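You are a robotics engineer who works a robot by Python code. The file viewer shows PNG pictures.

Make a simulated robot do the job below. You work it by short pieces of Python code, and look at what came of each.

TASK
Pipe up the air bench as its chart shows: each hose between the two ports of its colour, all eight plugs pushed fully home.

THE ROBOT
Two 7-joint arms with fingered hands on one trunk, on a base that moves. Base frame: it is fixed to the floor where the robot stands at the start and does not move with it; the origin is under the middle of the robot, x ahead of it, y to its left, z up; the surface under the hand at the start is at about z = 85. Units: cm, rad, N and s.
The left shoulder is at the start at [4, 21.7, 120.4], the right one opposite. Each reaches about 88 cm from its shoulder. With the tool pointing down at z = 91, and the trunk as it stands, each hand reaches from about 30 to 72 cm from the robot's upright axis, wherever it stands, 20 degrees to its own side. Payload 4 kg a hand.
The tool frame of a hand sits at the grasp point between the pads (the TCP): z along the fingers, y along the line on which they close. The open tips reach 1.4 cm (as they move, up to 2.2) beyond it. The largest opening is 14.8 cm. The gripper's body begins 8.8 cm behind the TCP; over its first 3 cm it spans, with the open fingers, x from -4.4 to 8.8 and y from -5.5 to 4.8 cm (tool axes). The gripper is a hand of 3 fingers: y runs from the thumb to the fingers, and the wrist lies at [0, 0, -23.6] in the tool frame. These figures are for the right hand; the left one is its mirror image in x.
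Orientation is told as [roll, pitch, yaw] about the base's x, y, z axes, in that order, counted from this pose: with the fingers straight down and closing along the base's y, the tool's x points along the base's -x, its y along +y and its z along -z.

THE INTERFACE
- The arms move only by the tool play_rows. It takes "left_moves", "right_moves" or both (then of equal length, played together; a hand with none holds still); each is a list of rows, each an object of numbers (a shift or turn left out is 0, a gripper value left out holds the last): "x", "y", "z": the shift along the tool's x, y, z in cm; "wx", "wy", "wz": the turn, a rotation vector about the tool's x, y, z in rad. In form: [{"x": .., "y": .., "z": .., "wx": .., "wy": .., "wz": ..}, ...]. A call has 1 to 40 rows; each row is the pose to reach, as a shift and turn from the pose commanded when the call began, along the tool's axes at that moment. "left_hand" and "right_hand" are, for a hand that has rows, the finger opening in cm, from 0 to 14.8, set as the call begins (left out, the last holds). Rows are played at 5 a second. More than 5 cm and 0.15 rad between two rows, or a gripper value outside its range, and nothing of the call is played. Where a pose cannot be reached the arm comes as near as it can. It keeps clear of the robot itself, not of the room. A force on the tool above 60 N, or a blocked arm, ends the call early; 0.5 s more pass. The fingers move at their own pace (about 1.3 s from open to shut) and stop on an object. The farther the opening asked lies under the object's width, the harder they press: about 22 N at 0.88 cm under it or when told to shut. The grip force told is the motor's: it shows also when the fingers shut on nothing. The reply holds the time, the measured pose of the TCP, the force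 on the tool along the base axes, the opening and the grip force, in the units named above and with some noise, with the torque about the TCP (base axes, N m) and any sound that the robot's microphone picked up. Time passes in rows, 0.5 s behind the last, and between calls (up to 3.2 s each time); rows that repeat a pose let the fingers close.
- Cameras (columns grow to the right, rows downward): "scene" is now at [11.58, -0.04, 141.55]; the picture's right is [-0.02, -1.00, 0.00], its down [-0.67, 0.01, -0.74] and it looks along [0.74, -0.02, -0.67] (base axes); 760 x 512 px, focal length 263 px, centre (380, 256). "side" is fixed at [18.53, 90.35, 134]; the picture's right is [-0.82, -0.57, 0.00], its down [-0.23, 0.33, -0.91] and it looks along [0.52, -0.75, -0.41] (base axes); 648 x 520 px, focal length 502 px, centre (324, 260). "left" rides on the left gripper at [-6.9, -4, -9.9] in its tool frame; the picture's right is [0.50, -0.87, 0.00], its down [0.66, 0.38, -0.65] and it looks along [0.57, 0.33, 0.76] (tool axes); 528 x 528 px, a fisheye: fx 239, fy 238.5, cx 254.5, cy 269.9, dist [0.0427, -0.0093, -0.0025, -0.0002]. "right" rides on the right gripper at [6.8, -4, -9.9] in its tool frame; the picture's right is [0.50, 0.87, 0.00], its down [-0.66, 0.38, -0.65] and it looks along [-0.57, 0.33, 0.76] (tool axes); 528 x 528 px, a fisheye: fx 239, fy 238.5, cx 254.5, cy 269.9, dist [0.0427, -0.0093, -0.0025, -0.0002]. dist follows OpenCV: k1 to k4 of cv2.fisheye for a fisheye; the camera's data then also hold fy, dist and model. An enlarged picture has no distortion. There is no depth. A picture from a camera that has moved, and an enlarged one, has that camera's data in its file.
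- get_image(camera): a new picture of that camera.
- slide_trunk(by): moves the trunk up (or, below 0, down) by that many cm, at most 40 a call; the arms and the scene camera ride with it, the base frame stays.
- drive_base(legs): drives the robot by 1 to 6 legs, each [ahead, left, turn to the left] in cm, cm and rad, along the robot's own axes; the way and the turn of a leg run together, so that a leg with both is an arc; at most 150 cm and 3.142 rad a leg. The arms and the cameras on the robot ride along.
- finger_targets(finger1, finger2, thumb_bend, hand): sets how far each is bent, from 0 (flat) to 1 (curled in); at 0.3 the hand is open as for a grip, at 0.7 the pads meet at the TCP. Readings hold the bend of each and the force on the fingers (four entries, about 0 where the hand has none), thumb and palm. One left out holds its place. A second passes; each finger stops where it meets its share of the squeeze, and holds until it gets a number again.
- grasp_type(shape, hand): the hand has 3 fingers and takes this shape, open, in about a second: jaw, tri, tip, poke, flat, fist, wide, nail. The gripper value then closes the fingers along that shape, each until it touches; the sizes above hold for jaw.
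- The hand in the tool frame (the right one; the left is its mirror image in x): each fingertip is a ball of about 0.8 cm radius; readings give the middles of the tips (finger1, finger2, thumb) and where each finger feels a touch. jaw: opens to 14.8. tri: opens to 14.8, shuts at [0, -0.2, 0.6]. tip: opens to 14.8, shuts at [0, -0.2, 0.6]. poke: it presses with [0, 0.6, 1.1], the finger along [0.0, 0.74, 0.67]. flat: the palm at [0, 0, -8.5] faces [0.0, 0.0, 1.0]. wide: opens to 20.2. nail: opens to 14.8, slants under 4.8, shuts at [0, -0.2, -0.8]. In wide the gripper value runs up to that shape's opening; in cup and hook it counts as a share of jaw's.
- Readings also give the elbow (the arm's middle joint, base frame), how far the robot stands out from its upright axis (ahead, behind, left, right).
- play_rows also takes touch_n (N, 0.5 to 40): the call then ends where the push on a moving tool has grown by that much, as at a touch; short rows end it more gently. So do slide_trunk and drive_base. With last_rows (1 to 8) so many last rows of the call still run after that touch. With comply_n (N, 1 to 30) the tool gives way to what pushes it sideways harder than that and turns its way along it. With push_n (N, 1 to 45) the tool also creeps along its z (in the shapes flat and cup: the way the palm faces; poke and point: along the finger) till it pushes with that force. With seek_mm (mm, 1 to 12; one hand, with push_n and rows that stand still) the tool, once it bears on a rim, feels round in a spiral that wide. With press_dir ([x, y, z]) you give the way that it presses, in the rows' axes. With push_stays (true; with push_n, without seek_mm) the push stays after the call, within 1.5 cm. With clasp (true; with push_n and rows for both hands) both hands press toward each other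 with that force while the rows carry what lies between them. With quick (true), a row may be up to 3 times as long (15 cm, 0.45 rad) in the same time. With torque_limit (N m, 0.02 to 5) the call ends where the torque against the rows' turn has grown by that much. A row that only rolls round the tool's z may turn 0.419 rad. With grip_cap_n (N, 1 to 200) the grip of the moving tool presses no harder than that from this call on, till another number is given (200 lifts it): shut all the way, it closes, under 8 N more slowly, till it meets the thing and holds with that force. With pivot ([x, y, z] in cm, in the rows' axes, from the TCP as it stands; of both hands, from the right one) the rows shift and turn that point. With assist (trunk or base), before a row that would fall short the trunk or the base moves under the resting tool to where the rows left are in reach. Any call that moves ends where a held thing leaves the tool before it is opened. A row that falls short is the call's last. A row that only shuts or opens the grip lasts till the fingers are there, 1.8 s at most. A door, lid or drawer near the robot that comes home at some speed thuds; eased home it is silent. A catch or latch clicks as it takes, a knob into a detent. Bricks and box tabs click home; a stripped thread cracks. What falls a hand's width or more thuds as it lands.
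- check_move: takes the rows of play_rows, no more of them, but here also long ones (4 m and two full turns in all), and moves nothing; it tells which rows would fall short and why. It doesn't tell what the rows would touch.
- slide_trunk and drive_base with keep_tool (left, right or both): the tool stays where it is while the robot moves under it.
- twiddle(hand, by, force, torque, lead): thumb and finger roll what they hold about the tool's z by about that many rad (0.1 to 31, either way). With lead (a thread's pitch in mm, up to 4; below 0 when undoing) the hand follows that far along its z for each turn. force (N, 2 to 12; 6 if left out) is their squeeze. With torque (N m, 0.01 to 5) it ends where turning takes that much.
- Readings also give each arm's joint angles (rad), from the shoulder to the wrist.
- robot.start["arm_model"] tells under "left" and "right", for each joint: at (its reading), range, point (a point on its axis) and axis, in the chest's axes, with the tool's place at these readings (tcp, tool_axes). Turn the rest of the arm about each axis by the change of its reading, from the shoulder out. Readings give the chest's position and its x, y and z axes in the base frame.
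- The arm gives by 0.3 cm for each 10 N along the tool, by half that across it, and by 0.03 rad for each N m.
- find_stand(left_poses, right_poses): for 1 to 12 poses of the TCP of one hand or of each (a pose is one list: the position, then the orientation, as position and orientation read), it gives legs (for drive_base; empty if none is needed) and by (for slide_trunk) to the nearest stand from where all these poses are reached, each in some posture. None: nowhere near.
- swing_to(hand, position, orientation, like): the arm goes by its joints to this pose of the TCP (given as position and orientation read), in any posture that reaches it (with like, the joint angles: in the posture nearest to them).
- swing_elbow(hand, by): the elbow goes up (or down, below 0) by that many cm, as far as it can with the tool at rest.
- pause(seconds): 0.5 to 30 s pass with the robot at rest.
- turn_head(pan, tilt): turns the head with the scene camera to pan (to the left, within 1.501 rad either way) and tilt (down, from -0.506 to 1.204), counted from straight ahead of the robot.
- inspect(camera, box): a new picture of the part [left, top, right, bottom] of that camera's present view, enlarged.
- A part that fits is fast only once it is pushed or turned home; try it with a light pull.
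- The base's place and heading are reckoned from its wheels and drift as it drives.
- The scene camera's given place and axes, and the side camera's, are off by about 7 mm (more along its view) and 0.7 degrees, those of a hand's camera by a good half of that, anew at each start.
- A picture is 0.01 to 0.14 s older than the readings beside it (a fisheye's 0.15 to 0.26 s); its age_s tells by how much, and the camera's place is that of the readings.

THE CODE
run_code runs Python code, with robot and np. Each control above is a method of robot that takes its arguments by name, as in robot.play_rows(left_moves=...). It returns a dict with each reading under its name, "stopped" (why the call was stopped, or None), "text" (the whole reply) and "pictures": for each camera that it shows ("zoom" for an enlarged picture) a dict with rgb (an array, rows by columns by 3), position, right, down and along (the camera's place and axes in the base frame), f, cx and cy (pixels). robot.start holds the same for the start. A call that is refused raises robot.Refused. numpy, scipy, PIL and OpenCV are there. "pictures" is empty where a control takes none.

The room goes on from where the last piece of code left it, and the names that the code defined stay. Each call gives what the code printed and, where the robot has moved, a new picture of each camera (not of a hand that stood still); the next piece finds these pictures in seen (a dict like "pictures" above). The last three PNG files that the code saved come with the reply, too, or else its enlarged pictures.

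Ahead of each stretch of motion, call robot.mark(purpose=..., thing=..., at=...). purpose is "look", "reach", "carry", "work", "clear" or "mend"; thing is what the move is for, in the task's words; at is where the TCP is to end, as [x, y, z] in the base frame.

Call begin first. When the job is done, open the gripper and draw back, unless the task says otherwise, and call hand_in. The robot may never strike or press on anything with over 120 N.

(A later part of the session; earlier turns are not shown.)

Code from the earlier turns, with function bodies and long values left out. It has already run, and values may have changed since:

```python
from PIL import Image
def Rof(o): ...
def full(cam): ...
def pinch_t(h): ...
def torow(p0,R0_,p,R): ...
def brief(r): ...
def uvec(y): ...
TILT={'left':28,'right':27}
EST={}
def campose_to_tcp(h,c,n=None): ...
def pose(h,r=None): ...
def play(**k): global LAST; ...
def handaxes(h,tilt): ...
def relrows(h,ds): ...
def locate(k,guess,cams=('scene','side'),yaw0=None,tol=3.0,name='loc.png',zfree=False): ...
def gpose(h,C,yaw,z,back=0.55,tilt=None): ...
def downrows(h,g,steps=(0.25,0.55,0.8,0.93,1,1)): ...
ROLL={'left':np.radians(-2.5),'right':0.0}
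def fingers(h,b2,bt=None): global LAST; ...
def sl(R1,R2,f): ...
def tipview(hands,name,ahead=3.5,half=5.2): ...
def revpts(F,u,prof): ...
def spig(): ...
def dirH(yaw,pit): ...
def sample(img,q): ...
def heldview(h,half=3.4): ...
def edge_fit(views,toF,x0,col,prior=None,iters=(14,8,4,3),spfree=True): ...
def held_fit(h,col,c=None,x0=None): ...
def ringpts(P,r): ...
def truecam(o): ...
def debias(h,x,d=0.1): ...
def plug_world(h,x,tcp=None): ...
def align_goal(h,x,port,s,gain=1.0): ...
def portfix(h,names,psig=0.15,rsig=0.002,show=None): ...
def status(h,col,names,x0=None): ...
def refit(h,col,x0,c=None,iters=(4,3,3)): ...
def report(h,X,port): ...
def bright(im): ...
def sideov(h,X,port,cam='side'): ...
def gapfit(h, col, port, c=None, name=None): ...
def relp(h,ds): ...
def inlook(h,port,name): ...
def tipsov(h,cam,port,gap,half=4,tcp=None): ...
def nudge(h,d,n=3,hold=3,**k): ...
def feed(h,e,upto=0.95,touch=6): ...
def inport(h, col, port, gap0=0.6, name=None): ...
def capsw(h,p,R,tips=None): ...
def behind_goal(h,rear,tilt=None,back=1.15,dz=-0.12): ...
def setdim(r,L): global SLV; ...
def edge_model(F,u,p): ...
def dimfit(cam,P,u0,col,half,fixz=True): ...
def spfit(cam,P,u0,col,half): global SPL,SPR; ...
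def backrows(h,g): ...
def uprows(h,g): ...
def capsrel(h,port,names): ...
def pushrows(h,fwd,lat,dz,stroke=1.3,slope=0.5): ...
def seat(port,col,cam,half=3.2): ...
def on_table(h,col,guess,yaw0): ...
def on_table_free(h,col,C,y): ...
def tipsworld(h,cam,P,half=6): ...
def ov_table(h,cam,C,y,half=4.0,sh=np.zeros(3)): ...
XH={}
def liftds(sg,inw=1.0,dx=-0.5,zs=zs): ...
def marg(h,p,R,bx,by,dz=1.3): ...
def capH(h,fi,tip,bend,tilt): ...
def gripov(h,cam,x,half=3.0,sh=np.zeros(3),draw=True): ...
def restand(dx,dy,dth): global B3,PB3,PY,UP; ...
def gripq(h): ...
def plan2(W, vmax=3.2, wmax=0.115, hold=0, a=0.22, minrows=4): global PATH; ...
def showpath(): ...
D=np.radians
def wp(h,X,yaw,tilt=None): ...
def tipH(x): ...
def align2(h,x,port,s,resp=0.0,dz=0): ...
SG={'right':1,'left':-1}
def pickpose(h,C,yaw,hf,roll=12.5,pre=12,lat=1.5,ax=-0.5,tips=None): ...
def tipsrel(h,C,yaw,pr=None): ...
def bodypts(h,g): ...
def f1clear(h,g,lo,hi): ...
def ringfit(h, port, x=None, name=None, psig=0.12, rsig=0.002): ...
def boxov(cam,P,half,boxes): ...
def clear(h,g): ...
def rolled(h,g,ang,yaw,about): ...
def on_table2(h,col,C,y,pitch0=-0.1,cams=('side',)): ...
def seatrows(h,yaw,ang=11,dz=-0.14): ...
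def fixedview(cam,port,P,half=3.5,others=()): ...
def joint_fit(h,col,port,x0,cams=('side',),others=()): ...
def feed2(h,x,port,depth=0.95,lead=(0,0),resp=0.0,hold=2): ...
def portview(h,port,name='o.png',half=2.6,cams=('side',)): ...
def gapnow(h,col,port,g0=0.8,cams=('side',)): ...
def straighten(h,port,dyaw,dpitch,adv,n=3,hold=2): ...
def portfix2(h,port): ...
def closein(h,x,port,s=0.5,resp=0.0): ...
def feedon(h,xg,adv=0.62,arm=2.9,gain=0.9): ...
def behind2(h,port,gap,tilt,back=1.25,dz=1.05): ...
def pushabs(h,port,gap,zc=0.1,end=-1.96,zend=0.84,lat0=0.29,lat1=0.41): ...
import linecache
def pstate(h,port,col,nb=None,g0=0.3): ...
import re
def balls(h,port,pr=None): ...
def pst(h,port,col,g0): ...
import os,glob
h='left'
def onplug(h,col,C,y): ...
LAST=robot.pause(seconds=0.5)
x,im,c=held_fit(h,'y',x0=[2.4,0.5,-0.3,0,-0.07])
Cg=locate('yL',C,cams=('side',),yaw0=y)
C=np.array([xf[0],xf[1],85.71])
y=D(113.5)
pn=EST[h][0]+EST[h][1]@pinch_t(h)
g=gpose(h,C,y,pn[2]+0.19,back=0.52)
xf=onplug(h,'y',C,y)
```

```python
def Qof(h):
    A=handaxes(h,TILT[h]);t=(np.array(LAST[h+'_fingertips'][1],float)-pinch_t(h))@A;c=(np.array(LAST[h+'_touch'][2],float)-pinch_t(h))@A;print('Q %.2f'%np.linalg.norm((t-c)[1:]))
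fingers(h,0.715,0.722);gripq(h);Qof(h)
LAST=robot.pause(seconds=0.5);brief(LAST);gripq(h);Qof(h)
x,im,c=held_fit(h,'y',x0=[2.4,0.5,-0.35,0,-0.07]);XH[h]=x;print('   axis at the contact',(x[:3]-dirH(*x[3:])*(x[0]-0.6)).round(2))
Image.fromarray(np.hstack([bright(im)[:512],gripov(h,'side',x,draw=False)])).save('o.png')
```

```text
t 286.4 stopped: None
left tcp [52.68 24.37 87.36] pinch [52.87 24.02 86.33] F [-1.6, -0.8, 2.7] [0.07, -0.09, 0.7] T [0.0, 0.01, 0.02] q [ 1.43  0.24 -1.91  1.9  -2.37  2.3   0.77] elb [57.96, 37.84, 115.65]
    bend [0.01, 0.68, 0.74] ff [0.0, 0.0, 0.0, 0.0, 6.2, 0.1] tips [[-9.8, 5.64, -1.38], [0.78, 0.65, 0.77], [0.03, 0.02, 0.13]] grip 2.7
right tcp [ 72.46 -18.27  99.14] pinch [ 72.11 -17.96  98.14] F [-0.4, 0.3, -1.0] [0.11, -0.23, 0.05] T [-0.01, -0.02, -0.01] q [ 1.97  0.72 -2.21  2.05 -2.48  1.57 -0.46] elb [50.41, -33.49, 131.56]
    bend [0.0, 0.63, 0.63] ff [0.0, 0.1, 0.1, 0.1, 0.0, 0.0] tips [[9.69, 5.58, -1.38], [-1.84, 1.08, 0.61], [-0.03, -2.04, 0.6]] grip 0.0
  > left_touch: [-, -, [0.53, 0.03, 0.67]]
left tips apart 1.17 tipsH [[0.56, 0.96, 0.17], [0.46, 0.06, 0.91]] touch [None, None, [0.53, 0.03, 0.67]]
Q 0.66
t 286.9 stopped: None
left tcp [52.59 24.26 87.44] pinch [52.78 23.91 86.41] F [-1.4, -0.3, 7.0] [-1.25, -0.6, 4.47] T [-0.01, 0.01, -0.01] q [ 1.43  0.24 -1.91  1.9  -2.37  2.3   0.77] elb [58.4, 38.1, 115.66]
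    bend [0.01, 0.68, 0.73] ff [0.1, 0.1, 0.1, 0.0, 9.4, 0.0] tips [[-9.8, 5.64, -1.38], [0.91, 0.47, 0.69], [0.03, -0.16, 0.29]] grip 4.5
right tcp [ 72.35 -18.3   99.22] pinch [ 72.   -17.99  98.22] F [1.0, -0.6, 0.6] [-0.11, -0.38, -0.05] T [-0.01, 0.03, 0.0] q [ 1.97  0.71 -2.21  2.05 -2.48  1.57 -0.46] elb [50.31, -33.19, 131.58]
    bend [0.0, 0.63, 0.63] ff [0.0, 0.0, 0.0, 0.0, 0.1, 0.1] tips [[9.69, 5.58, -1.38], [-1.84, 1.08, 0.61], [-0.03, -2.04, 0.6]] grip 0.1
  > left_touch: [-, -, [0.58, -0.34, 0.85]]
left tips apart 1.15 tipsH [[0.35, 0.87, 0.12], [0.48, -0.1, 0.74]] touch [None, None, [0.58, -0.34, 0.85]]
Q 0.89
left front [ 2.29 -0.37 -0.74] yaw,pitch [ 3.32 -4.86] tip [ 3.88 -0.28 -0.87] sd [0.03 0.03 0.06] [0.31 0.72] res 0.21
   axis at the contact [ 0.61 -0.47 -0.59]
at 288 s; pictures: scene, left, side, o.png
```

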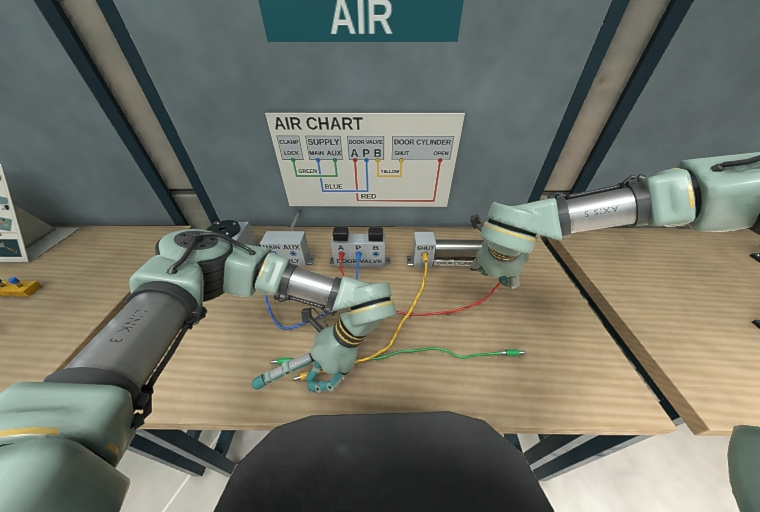

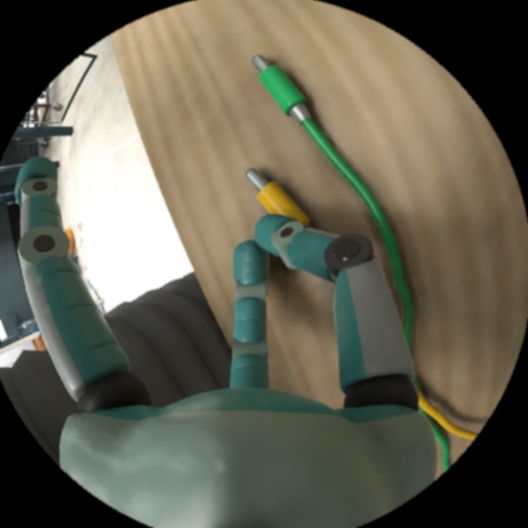

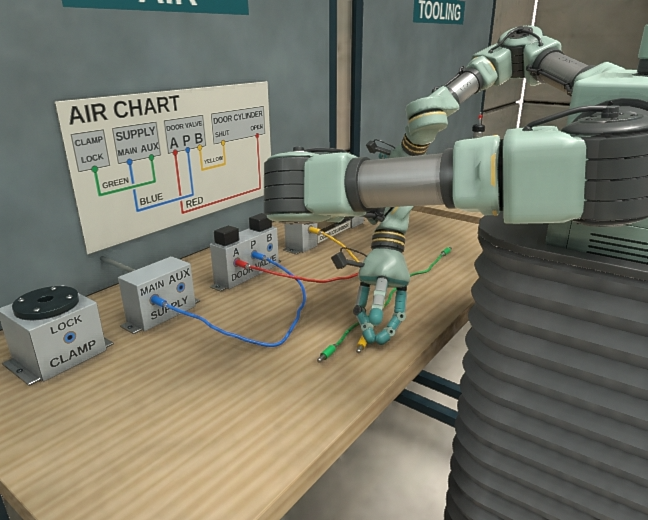

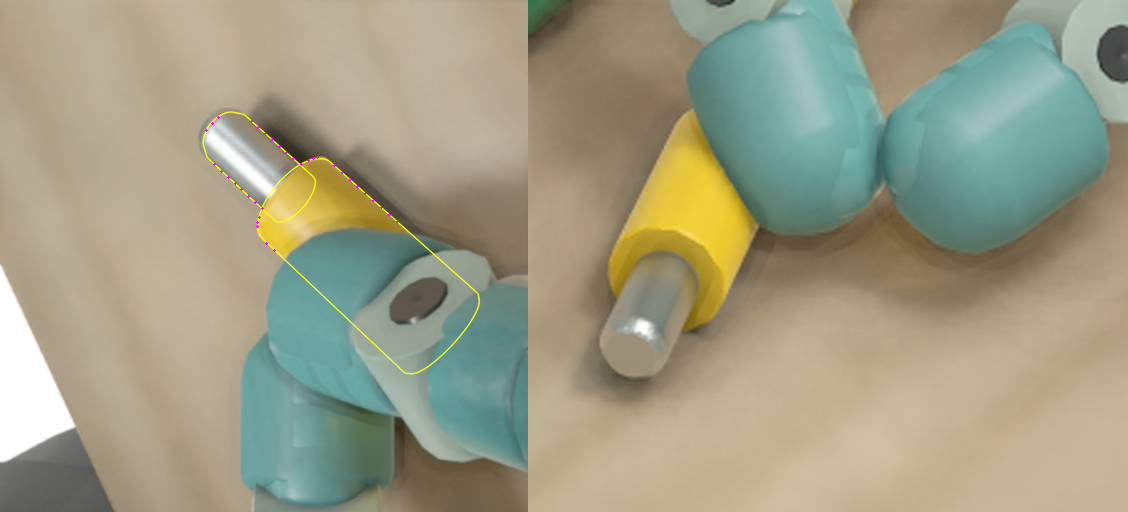

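```python
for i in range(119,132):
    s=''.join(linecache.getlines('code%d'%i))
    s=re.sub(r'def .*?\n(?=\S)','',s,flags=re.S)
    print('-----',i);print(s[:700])
print(sorted([(round(os.path.getmtime(f)),f) for f in glob.glob('*.png') if 'zoom' not in f and not f[0].isdigit()])[-45:])
print(len(glob.glob('*_right.png')),sorted(glob.glob('*.png'))[:12])
```

```text
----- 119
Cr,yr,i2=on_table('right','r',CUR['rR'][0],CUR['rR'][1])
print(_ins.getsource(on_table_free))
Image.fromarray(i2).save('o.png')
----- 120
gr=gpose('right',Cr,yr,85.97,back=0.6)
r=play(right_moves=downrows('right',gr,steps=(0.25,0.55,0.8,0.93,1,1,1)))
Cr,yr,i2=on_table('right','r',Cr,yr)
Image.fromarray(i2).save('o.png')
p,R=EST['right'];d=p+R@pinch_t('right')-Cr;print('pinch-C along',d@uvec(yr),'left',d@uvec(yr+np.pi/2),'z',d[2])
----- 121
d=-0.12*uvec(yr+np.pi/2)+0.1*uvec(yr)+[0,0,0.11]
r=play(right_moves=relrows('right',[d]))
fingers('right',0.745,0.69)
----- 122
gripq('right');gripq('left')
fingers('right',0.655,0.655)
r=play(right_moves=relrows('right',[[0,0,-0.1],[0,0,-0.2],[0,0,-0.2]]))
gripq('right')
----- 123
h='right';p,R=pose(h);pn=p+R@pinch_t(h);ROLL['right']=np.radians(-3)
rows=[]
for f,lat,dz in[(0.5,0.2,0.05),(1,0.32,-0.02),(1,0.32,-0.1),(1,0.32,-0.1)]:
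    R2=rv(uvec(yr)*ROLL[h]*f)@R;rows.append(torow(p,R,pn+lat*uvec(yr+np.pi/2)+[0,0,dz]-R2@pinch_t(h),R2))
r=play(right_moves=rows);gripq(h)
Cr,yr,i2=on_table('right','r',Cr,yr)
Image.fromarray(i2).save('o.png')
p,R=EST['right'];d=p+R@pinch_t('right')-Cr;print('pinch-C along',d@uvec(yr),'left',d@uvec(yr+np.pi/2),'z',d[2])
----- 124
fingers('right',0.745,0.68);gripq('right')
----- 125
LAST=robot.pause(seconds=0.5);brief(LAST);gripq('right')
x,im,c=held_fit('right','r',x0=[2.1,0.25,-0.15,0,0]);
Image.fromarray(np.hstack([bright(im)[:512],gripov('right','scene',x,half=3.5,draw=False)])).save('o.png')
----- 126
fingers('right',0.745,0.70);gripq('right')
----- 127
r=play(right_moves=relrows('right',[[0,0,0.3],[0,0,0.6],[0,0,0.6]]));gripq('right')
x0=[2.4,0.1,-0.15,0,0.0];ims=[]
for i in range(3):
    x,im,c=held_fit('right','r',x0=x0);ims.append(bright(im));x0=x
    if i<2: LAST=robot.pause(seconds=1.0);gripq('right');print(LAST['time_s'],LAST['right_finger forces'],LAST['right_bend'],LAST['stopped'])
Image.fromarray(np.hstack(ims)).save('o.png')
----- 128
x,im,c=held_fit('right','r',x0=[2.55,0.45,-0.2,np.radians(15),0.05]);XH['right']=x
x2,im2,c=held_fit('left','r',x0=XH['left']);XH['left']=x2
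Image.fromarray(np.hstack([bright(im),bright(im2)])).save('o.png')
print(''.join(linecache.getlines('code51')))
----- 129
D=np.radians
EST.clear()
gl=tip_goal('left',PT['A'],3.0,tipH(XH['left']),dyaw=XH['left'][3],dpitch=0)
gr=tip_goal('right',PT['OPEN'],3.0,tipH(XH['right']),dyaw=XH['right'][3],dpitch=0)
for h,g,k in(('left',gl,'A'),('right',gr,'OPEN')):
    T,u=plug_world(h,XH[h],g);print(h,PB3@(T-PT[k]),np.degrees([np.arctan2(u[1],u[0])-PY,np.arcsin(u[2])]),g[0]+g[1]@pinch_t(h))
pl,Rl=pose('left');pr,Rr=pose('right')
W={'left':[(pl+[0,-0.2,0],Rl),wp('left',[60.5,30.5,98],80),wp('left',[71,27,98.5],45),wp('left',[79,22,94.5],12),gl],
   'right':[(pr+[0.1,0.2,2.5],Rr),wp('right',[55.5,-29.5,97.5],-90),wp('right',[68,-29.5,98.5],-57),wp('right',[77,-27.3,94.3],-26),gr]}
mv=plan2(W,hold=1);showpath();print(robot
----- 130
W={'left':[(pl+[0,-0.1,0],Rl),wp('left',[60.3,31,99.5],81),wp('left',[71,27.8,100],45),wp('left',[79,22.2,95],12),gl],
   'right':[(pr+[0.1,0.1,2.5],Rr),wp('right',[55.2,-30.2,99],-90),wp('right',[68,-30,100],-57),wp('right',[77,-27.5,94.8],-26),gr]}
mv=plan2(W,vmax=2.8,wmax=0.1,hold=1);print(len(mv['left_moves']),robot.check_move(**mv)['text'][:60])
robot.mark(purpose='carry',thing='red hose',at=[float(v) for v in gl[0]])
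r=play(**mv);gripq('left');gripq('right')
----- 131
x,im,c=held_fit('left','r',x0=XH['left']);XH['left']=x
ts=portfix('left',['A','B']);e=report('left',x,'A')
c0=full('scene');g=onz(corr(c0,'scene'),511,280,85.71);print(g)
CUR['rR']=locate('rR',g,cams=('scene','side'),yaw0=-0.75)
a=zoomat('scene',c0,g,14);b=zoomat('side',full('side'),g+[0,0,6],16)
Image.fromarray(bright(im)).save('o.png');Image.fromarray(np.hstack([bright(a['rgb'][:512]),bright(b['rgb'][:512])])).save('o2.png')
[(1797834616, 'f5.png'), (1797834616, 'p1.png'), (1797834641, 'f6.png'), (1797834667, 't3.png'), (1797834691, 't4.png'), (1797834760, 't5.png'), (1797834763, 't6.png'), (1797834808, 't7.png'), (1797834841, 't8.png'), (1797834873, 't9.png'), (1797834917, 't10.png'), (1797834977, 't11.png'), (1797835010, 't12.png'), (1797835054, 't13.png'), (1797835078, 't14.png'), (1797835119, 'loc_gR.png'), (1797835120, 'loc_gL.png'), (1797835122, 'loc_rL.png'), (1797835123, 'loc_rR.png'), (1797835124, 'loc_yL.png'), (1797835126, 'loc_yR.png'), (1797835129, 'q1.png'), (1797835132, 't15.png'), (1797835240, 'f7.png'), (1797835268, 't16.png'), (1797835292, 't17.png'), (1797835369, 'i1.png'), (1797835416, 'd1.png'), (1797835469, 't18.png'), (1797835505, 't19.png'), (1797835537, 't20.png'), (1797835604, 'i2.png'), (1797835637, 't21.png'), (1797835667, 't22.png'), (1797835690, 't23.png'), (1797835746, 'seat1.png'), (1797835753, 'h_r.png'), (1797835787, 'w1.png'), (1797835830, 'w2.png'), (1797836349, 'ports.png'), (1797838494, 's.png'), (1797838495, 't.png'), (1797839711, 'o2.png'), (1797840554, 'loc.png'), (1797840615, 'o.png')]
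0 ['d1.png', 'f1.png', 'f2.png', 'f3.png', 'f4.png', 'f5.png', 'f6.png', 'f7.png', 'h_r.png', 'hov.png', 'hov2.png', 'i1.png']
at 288 s; pictures: none, as the robot has not moved
```

```python
EST.clear()
r=play(left_moves=relrows(h,[[0.05,0,0.5],[0.35,0.15,1.0],[0.55,0.25,1.2]]))
fingers(h,0.635)
Cg=locate('yL',np.array([53.6,24.8,85.71]),cams=('side',),yaw0=y)
o=on_table2(h,'y',Cg[0]+[0.3,-0.15,0],Cg[1],-0.03,cams=('side',))
xf=onplug(h,'y',Cg[0]+[0.3,-0.15,0],Cg[1])
```

```text
t 288.8 stopped: None
left tcp [53.39 24.78 88.51] pinch [53.58 24.43 87.48] F [-0.1, 0.5, 0.1]  T [-0.03, 0.0, 0.01] q [ 1.46  0.25 -1.91  1.9  -2.36  2.3   0.75] elb [57.87, 38.11, 116.68]
    bend [0.01, 0.71, 0.71] ff [0.0, 0.0, 0.1, 0.1, 0.0, 0.0] tips [[-9.8, 5.64, -1.38], [0.46, 0.47, 0.54], [-0.02, -0.66, 0.58]] grip 0.0
right tcp [ 72.39 -18.27  99.21] pinch [ 72.04 -17.96  98.21] F [-0.5, -0.7, -0.2]  T [0.01, 0.0, -0.03] q [ 1.97  0.72 -2.21  2.05 -2.48  1.57 -0.46] elb [50.18, -33.23, 131.86]
    bend [0.0, 0.63, 0.63] ff [0.0, 0.1, 0.0, 0.0, 0.0, 0.1] tips [[9.69, 5.58, -1.38], [-1.84, 1.08, 0.61], [-0.03, -2.04, 0.6]] grip 0.1
  > left joints allow a turn about the tool's z of: [4.014, -2.618]
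t 289.7 stopped: None
left tcp [53.39 24.77 88.51] pinch [53.59 24.42 87.48] F [0.8, 0.7, 0.4] [0.2, 0.1, -0.22] T [0.01, 0.02, -0.02] q [ 1.46  0.25 -1.91  1.9  -2.35  2.3   0.75] elb [57.87, 38.11, 116.68]
    bend [0.01, 0.63, 0.63] ff [0.0, 0.1, 0.0, 0.0, 0.0, 0.1] tips [[-9.8, 5.64, -1.38], [1.75, 0.98, 0.62], [0.01, -1.97, 0.6]] grip 0.0
right tcp [ 72.39 -18.28  99.21] pinch [ 72.04 -17.97  98.21] F [-0.6, 0.4, -0.1] [-0.05, 0.09, -0.1] T [0.02, -0.01, 0.03] q [ 1.97  0.72 -2.21  2.05 -2.48  1.57 -0.46] elb [50.18, -33.23, 131.86]
    bend [0.0, 0.63, 0.63] ff [0.1, 0.1, 0.0, 0.0, 0.0, 0.0] tips [[9.69, 5.58, -1.38], [-1.84, 1.08, 0.61], [-0.03, -2.04, 0.6]] grip 0.0
yL [54.58 25.62  1.82 -0.    0.  ] 104.2430188515855 res 0.031667313350392794 ['side']
left centre [54.68 25.5  85.74] yaw,pitch [104.69  -1.41] sd [0.31 0.72] 0.17
left centre [54.65 25.33 85.85] yaw,pitch [97.09 -5.99] sd [0.42 0.63] 1.42
left [53.7  26.08  1.83 83.25] [0.06 0.04 0.01 0.16] 0.20850891578434827 [60.22 24.8  99.09] 799.2 0.238
left f2, thumb from sleeve centre (along, to thumb side, up) [[-2.06, -2.4, 4.11], [-1.52, 0.97, 4.28]]
pinch over axis 4.253 [53.45 24.23 87.5 ] yaw 104.7
nominal tip heights (reading) [87.32 87.5 ]
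at 290 s; pictures: scene, left, side, loc.png, o.png
```

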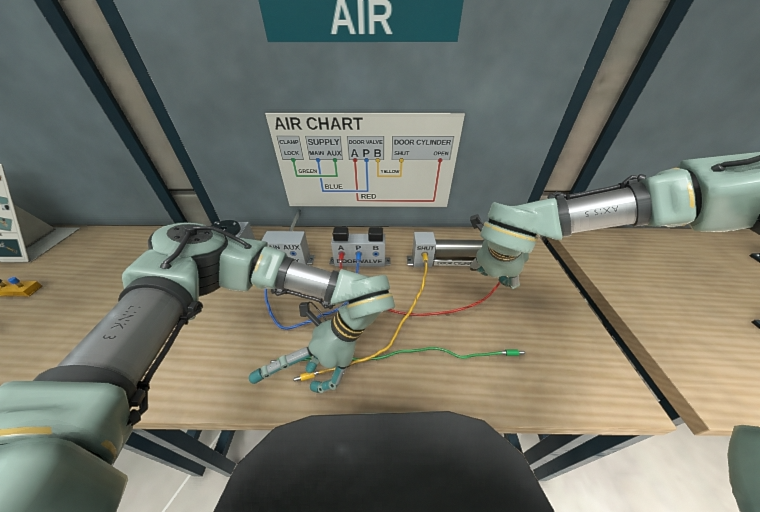

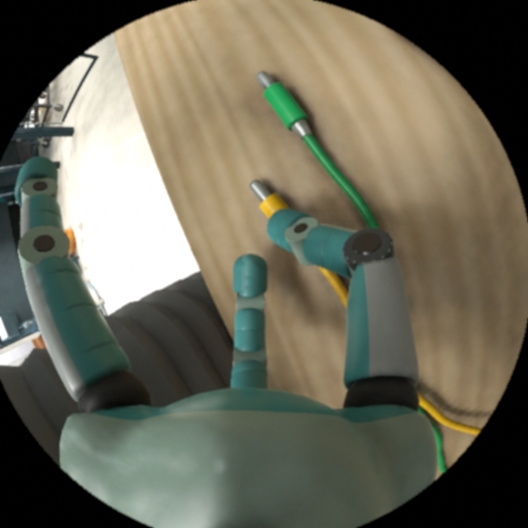

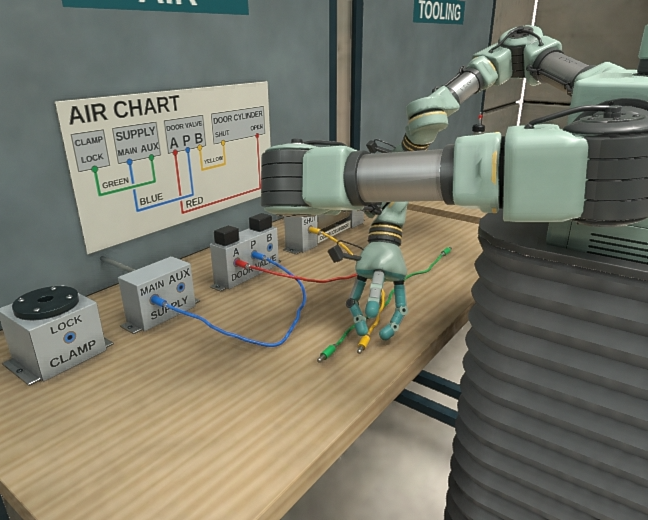

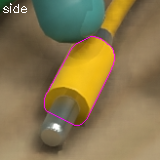

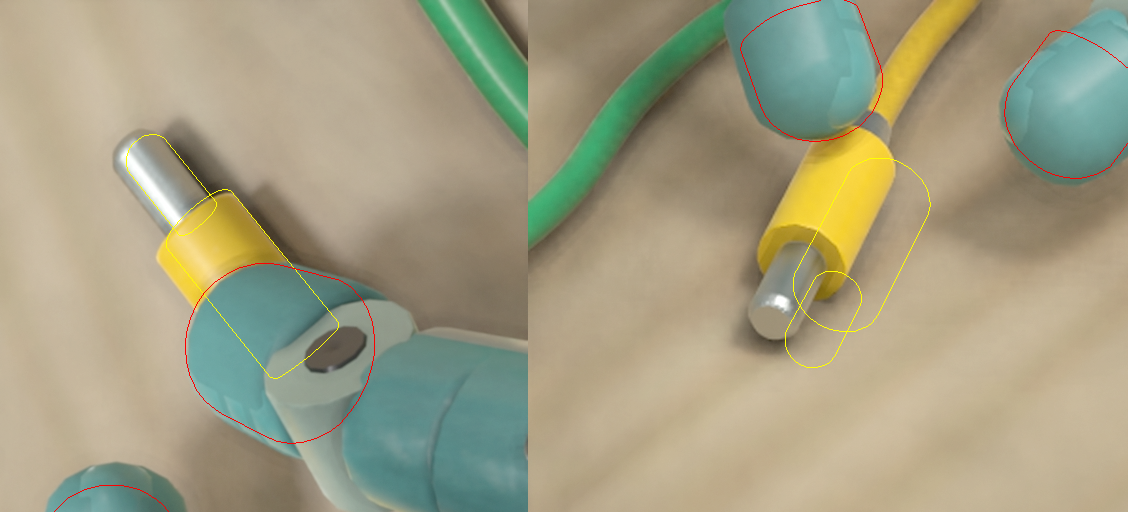

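```python
ROLL['left']=D(1.0)
C=np.array([54.7,25.5,85.71]);y=D(104.5);EST[h]=campose_to_tcp(h,full(h));p,R=EST[h]
def tiph(h,g): return (np.array([[-1.85*SG[h],1.03,0.6],[0,-2.07,0.58]])@g[1].T+g[0])[:,2]
off=tiph(h,(np.array(LAST[h+'_position']),Rof(LAST[h+'_orientation'])))-tiph(h,(p,R));print('reading - camera',off)
g=gpose(h,C,y,86.1,back=0.52);print(tiph(h,g));g=(g[0]+[0,0,86.065-off.mean()-tiph(h,g).mean()],g[1]);print(tiph(h,g)+off)
rows=[torow(p,R,p+(g[0]-p)*[a,a,0]+[0,0,z if z is not None else 0]+[0,0,(g[0]-p)[2]*b],sl(R,g[1],a)) for a,z,b in[(0.3,0.15,0),(0.75,0.15,0),(1,0,0.1),(1,0,0.5),(1,0,0.85),(1,0,1),(1,0,1),(1,0,1)]]
r=play(left_moves=rows)
xf=onplug(h,'y',C,y)
```

```text
reading - camera [-0.02 -0.01]
[86.04 86.02]
[86.07 86.06]
t 291.4 stopped: None
left tcp [54.7  25.55 87.31] pinch [54.78 25.17 86.28] F [-0.5, 0.5, 0.2] [0.3, 0.46, 0.03] T [0.0, 0.01, -0.01] q [ 1.48  0.24 -1.97  1.87 -2.36  2.23  0.6 ] elb [58.33, 38.03, 117.26]
    bend [0.01, 0.63, 0.63] ff [0.0, 0.0, 0.1, 0.0, 0.0, 0.0] tips [[-9.8, 5.64, -1.38], [1.85, 1.05, 0.64], [-0.02, -2.07, 0.59]] grip 0.1
right tcp [ 72.39 -18.28  99.21] pinch [ 72.04 -17.97  98.21] F [-0.1, 0.5, -0.8] [-0.63, -0.46, -0.05] T [-0.03, 0.0, 0.02] q [ 1.97  0.72 -2.21  2.05 -2.48  1.57 -0.46] elb [50.18, -33.23, 131.86]
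    bend [0.0, 0.63, 0.63] ff [0.0, 0.0, 0.0, 0.1, 0.0, 0.1] tips [[9.69, 5.58, -1.38], [-1.84, 1.08, 0.61], [-0.03, -2.04, 0.6]] grip 0.2
  > left joints allow a turn about the tool's z of: [3.84, -2.793]
left [54.9  25.66  1.81 85.77] [0.02 0.01 0.   0.03] 0.1452336333064888 [62.43 24.77 97.44] 824.7 0.24
left f2, thumb from sleeve centre (along, to thumb side, up) [[-0.6, -1.79, 0.36], [-0.53, 1.85, 0.37]]
pinch over axis 0.450 [55.06 25.2  86.22] yaw 103.6
nominal tip heights (reading) [86.21 86.21]
at 291 s; pictures: scene, left, side, o.png
```

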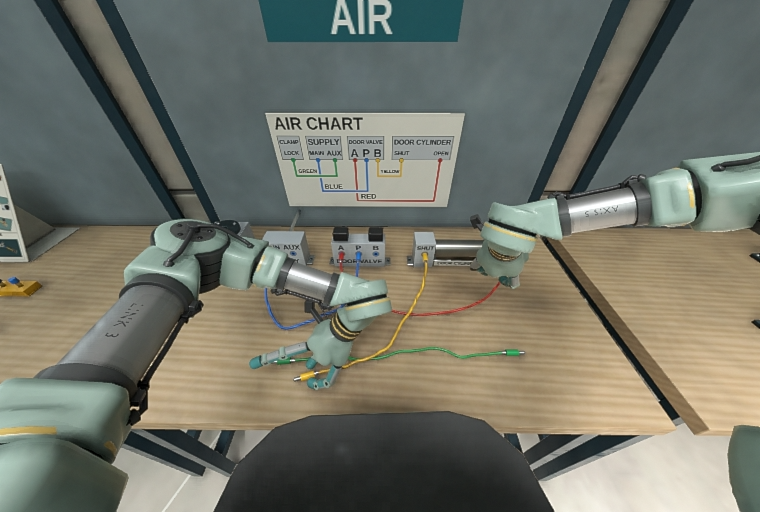

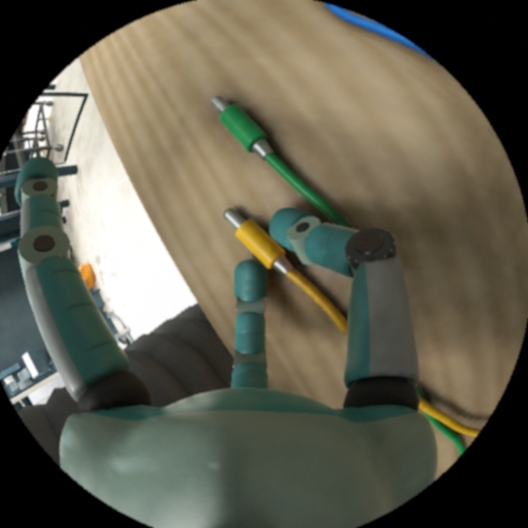

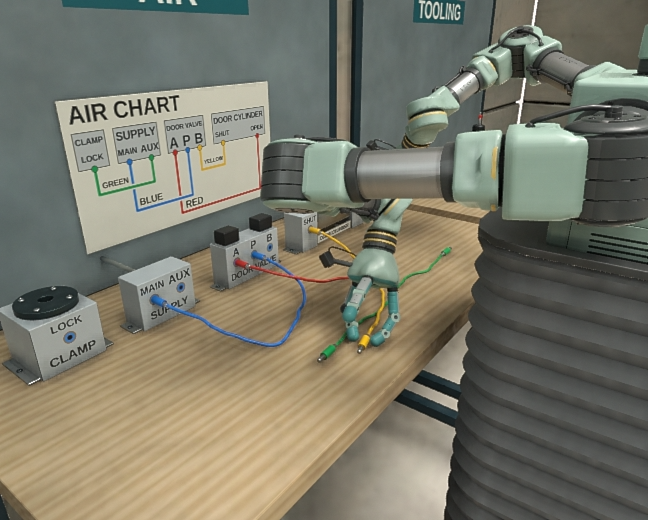

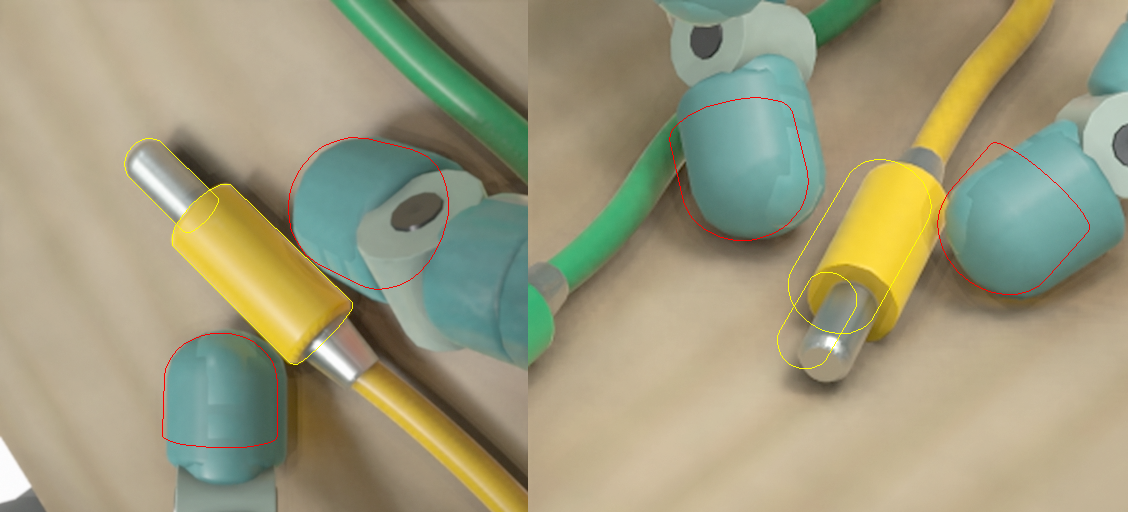

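```python
d=np.array([0,0,-0.09])-0.05*uvec(y)
r=play(left_moves=relrows(h,[d,d]))
xf=onplug(h,'y',np.array([xf[0],xf[1],85.71]),xf[2])
```

```text
t 291.9 stopped: None
left tcp [54.94 25.38 87.22] pinch [55.02 25.   86.19] F [0.7, 0.3, 0.2]  T [-0.05, 0.02, 0.0] q [ 1.48  0.24 -1.97  1.87 -2.36  2.23  0.6 ] elb [58.17, 37.95, 116.92]
    bend [0.01, 0.63, 0.63] ff [0.1, 0.0, 0.0, 0.0, 0.2, 0.0] tips [[-9.8, 5.64, -1.38], [1.85, 1.05, 0.64], [-0.02, -2.07, 0.59]] grip 0.1
right tcp [ 72.39 -18.28  99.2 ] pinch [ 72.04 -17.97  98.2 ] F [-0.8, 0.5, 1.1]  T [-0.02, -0.03, 0.0] q [ 1.97  0.72 -2.21  2.05 -2.48  1.57 -0.46] elb [50.18, -33.23, 131.86]
    bend [0.0, 0.63, 0.63] ff [0.1, 0.0, 0.0, 0.0, 0.0, 0.0] tips [[9.69, 5.58, -1.38], [-1.84, 1.08, 0.61], [-0.03, -2.04, 0.6]] grip 0.0
  > left joints allow a turn about the tool's z of: [3.84, -2.793]
left [54.83 25.41  1.81 85.48] [0.03 0.01 0.   0.04] 0.293306556281203 [62.43 24.52 97.25] 804.9 0.24
left f2, thumb from sleeve centre (along, to thumb side, up) [[-0.66, -1.73, 0.45], [-0.58, 1.9, 0.47]]
pinch over axis 0.547 [55.05 24.92 86.03] yaw 103.7
nominal tip heights (reading) [86.12 86.11]
at 292 s; pictures: scene, side, o.png
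```

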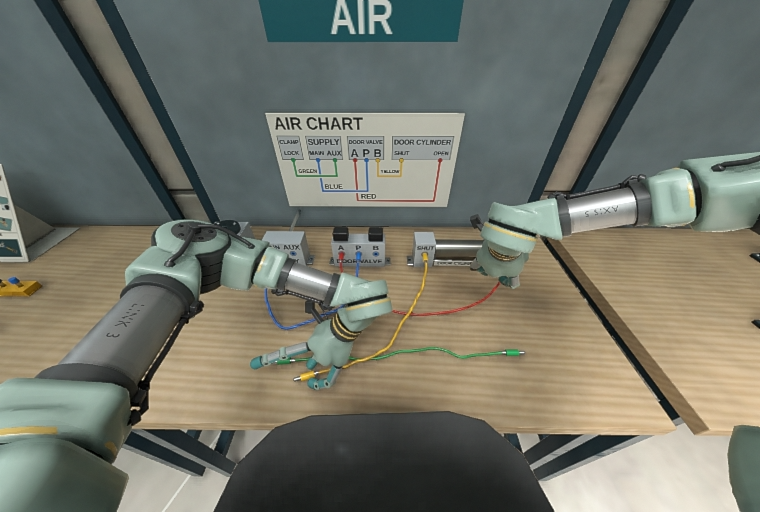

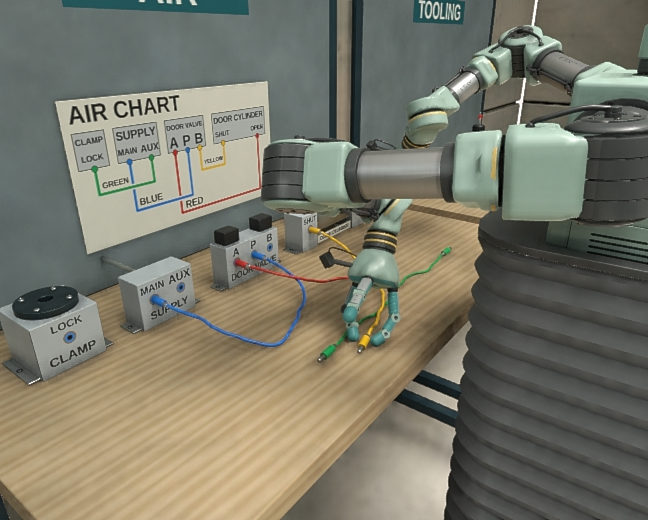

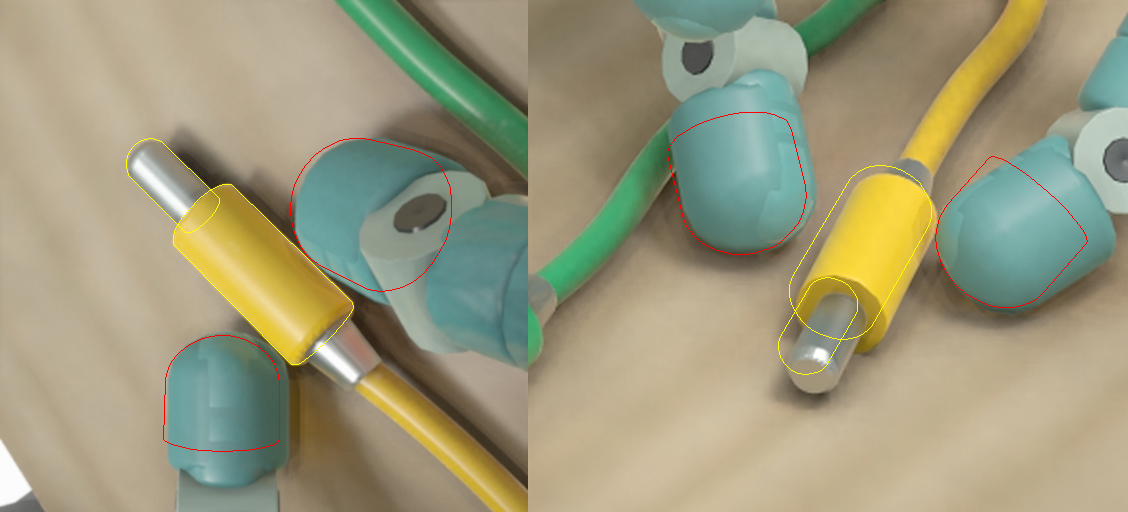

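```python
for i in range(4): xf=onplug(h,'y',np.array([54.87,25.4,85.71]),D(103.7))
```

```text
left [54.89 25.38  1.81 85.57] [0.02 0.01 0.   0.03] 0.20317547762479207 [62.43 24.52 97.25] 809.5 0.24
left f2, thumb from sleeve centre (along, to thumb side, up) [[-0.61, -1.79, 0.36], [-0.54, 1.85, 0.38]]
pinch over axis 0.457 [55.05 24.92 86.03] yaw 103.8
nominal tip heights (reading) [86.12 86.11]
left [54.89 25.38  1.81 85.57] [0.02 0.01 0.   0.03] 0.20980561336135756 [62.43 24.52 97.25] 809.5 0.24
left f2, thumb from sleeve centre (along, to thumb side, up) [[-0.61, -1.79, 0.37], [-0.54, 1.85, 0.38]]
pinch over axis 0.458 [55.05 24.92 86.03] yaw 103.8
nominal tip heights (reading) [86.12 86.11]
left [54.89 25.38  1.81 85.57] [0.02 0.01 0.   0.03] 0.19295922173404897 [62.43 24.52 97.25] 809.5 0.24
left f2, thumb from sleeve centre (along, to thumb side, up) [[-0.61, -1.79, 0.37], [-0.54, 1.85, 0.38]]
pinch over axis 0.458 [55.05 24.92 86.03] yaw 103.8
nominal tip heights (reading) [86.12 86.11]
left [54.89 25.38  1.81 85.57] [0.02 0.01 0.   0.03] 0.20364865813177102 [62.43 24.52 97.25] 809.5 0.24
left f2, thumb from sleeve centre (along, to thumb side, up) [[-0.61, -1.79, 0.37], [-0.54, 1.85, 0.38]]
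pinch over axis 0.459 [55.05 24.92 86.03] yaw 103.8
nominal tip heights (reading) [86.12 86.11]
at 292 s; pictures: o.png
```

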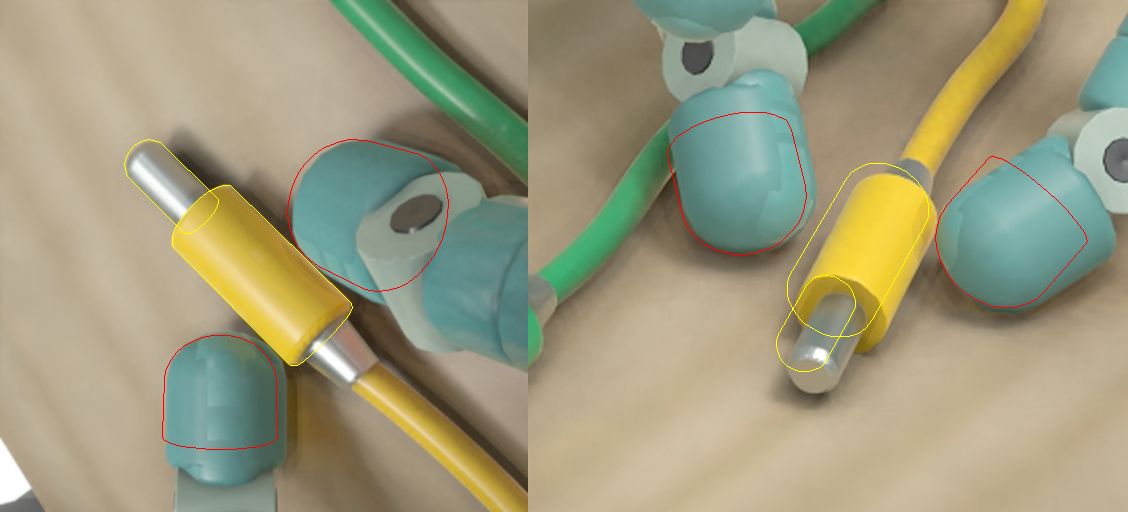

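```python
d=np.array([0,0,-0.07])
r=play(left_moves=relrows(h,[d,d]));print(tiph(h,pose(h)))
fingers(h,0.715,0.708);gripq(h)
LAST=robot.pause(seconds=0.5);brief(LAST);gripq(h);Qof(h)
x,im,c=held_fit(h,'y',x0=[2.4,0.35,-0.25,0,-0.07]);XH[h]=x;print('   axis at the contact',(x[:3]-dirH(*x[3:])*(x[0]-0.6)).round(2))
Image.fromarray(np.hstack([bright(im)[:512],gripov(h,'side',x,draw=False)])).save('o.png')
```

```text
t 292.9 stopped: None
left tcp [54.99 25.35 87.2 ] pinch [55.08 24.96 86.17] F [0.2, -0.5, 6.6]  T [0.01, -0.13, 0.0] q [ 1.48  0.23 -1.97  1.87 -2.37  2.23  0.6 ] elb [58.17, 37.95, 116.92]
    bend [0.01, 0.63, 0.64] ff [0.0, 0.0, 0.0, 0.0, 7.0, 0.0] tips [[-9.8, 5.64, -1.38], [1.85, 1.05, 0.64], [0.0, -2.02, 0.62]] grip 3.7
right tcp [ 72.36 -18.3   99.22] pinch [ 72.01 -17.99  98.22] F [0.4, -0.4, 0.8]  T [0.0, -0.01, -0.03] q [ 1.97  0.72 -2.21  2.05 -2.48  1.57 -0.46] elb [50.18, -33.23, 131.86]
    bend [0.0, 0.63, 0.63] ff [0.0, 0.0, 0.1, 0.0, 0.0, 0.1] tips [[9.69, 5.58, -1.38], [-1.84, 1.08, 0.61], [-0.03, -2.04, 0.6]] grip 0.0
  > left_touch: [-, -, [0.47, -2.21, 1.45]]
  > left joints allow a turn about the tool's z of: [3.84, -2.793]
[86.1 86.1]
t 294.3 stopped: None
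left tcp [54.91 25.3  87.14] pinch [55.   24.92 86.11] F [1.1, 0.1, 5.1] [1.03, -0.94, 6.22] T [0.04, -0.09, -0.02] q [ 1.48  0.23 -1.97  1.87 -2.37  2.23  0.6 ] elb [58.17, 37.95, 116.92]
    bend [0.01, 0.67, 0.69] ff [0.0, 4.0, 0.0, 0.1, 9.1, 0.0] tips [[-9.8, 5.64, -1.38], [1.0, 0.74, 0.67], [0.01, -1.46, 0.9]] grip 6.9
right tcp [ 72.38 -18.3   99.2 ] pinch [ 72.03 -17.99  98.2 ] F [-0.3, -1.1, -1.0] [-0.22, 0.06, -0.07] T [-0.02, 0.01, -0.02] q [ 1.97  0.71 -2.21  2.05 -2.48  1.57 -0.46] elb [50.28, -33.25, 131.47]
    bend [0.0, 0.63, 0.63] ff [0.0, 0.0, 0.1, 0.0, 0.1, 0.0] tips [[9.69, 5.58, -1.38], [-1.84, 1.08, 0.61], [-0.03, -2.04, 0.6]] grip 0.0
  > left_touch: [-, [0.8, 0.2, 0.93], [0.38, -1.43, 1.52]]
left tips apart 2.42 tipsH [[0.39, 1.14, 0.22], [0.33, -1.26, -0.16]] chord 1.78 touchH [[0.46, 0.57, -0.06], [0.44, -1.03, -0.83]] rel [[0.07, -0.56, -0.28], [0.12, 0.22, -0.68]]
t 294.8 stopped: None
left tcp [54.91 25.3  87.15] pinch [55.   24.92 86.12] F [0.4, -0.2, 5.9] [1.36, -1.18, 5.49] T [0.0, -0.08, 0.01] q [ 1.48  0.23 -1.97  1.87 -2.37  2.23  0.6 ] elb [58.17, 37.95, 116.92]
    bend [0.01, 0.66, 0.69] ff [0.0, 4.1, 0.1, 0.0, 7.3, 0.0] tips [[-9.8, 5.64, -1.38], [1.09, 0.7, 0.77], [0.01, -1.46, 0.9]] grip 5.8
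right tcp [ 72.38 -18.3   99.2 ] pinch [ 72.03 -17.99  98.2 ] F [-0.4, 0.3, 0.0] [-0.18, 0.05, -0.01] T [0.01, 0.02, -0.03] q [ 1.97  0.71 -2.21  2.05 -2.48  1.57 -0.46] elb [50.28, -33.25, 131.47]
    bend [0.0, 0.63, 0.63] ff [0.1, 0.0, 0.1, 0.1, 0.1, 0.0] tips [[9.69, 5.58, -1.38], [-1.84, 1.08, 0.61], [-0.03, -2.04, 0.6]] grip 0.1
  > left_touch: [-, [0.91, 0.17, 0.85], [0.36, -1.39, 1.59]]
left tips apart 2.42 tipsH [[0.37, 1.15, 0.08], [0.33, -1.26, -0.16]] chord 1.81 touchH [[0.33, 0.6, -0.06], [0.52, -1.01, -0.87]] rel [[-0.04, -0.55, -0.14], [0.19, 0.25, -0.71]]
Q 2.36
left front [ 2.3  -0.21 -0.38] yaw,pitch [-0.09 -4.76] tip [ 3.9  -0.21 -0.51] sd [0.02 0.02 0.04] [0.41 0.61] res 0.16
   axis at the contact [ 0.61 -0.2  -0.24]
at 295 s; pictures: scene, left, side, o.png
```

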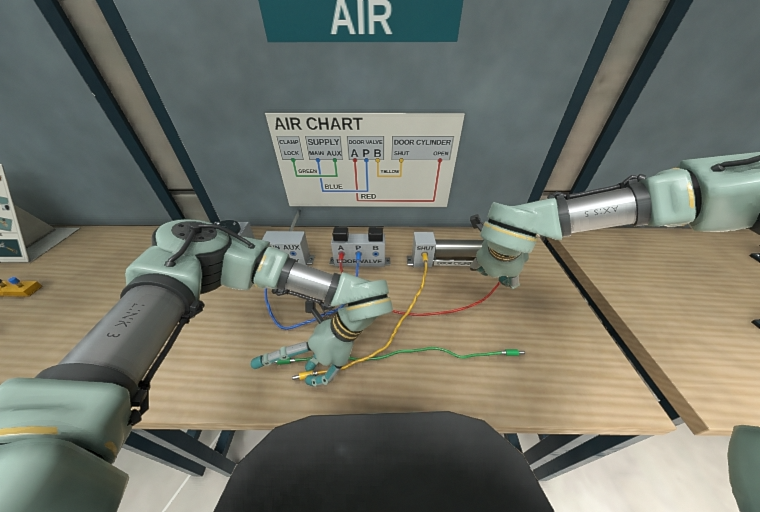

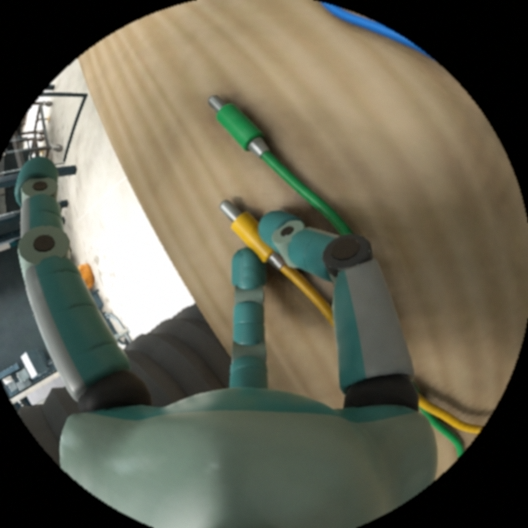

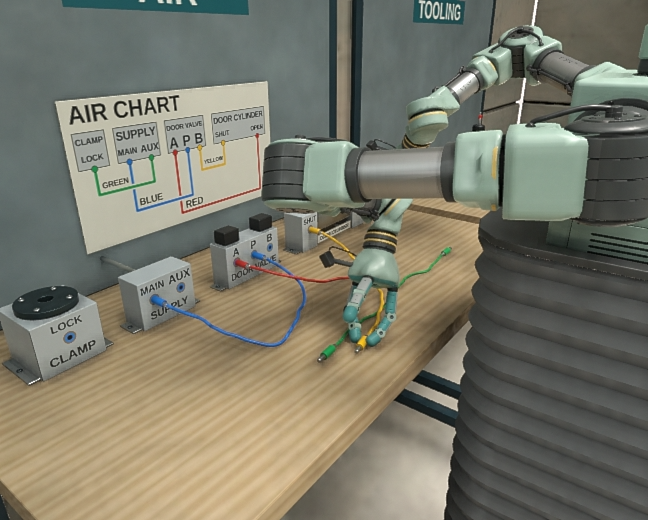

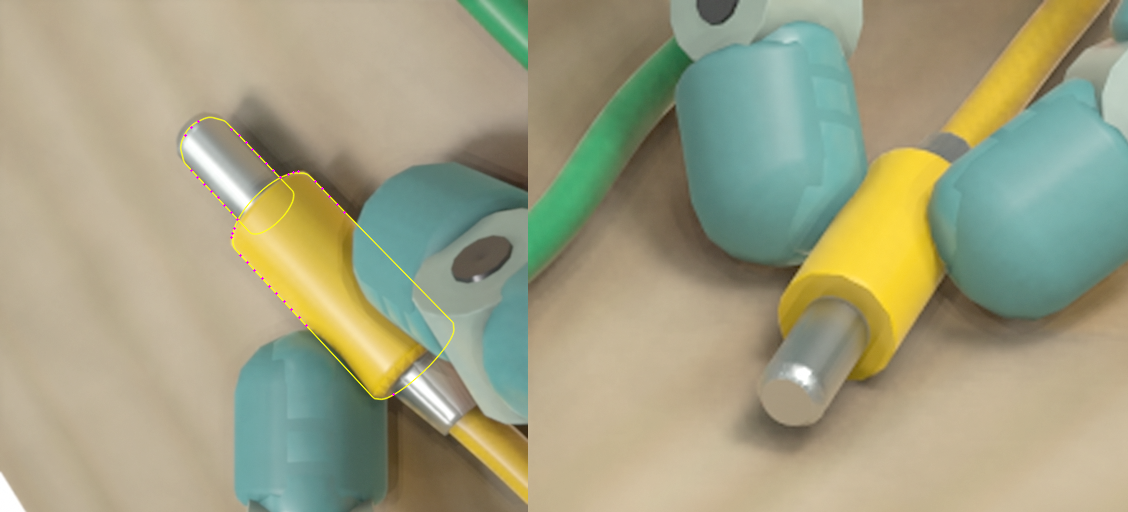

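```python
EST.clear()
robot.mark(purpose='carry',thing='yellow plug to DOOR VALVE B',at=[83.8,10.0,91.8])
r=play(left_moves=relrows(h,[[0,0,z] for z in(0.12,0.26,0.42,0.6,0.6,0.6)]));gripq(h)
if LAST.get('left_touch') and LAST['left_touch'][2]: Qof(h)
x,im,c=held_fit(h,'y',x0=x);XH[h]=x;print('   axis at the contact',(x[:3]-dirH(*x[3:])*(x[0]-0.6)).round(2))
Image.fromarray(np.hstack([bright(im)[:512],gripov(h,'side',x,draw=False)])).save('o.png')
```

```text
t 296.1 stopped: None
left tcp [54.77 25.45 87.4 ] pinch [54.85 25.06 86.37] F [-0.2, 0.2, -0.5] [0.17, 0.3, -0.58] T [-0.03, 0.01, 0.01] q [ 1.49  0.24 -1.97  1.88 -2.36  2.24  0.6 ] elb [58.25, 37.96, 117.57]
    bend [0.01, 0.65, 0.7] ff [0.1, 3.9, 0.0, 0.0, 3.6, 0.0] tips [[-9.8, 5.64, -1.38], [1.29, 0.69, 0.78], [0.0, -1.16, 1.22]] grip 3.9
right tcp [ 72.39 -18.28  99.21] pinch [ 72.04 -17.97  98.21] F [-0.6, -0.1, -0.8] [-0.34, -0.18, -0.31] T [0.0, 0.01, 0.0] q [ 1.97  0.72 -2.21  2.05 -2.48  1.57 -0.46] elb [50.34, -33.43, 131.66]
    bend [0.0, 0.63, 0.63] ff [0.1, 0.0, 0.0, 0.0, 0.1, 0.0] tips [[9.69, 5.58, -1.38], [-1.84, 1.08, 0.61], [-0.03, -2.04, 0.6]] grip 0.0
  > left_touch: [-, [1.07, 0.2, 1.02], [0.48, -0.79, 1.26]]
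  > left joints allow a turn about the tool's z of: [3.84, -2.793]
left tips apart 2.30 tipsH [[0.23, 1.24, -0.03], [0.64, -1.0, -0.32]] chord 1.18 touchH [[0.33, 0.71, -0.27], [0.48, -0.44, -0.47]] rel [[0.1, -0.53, -0.24], [-0.16, 0.56, -0.16]]
Q 1.74
left front [ 2.42  0.4  -0.96] yaw,pitch [ 7.08 -8.17] tip [ 3.99  0.6  -1.18] sd [0.05 0.07 0.11] [0.52 0.85] res 0.92
   axis at the contact [ 0.63  0.18 -0.7 ]
at 296 s; pictures: scene, left, side, o.png
```

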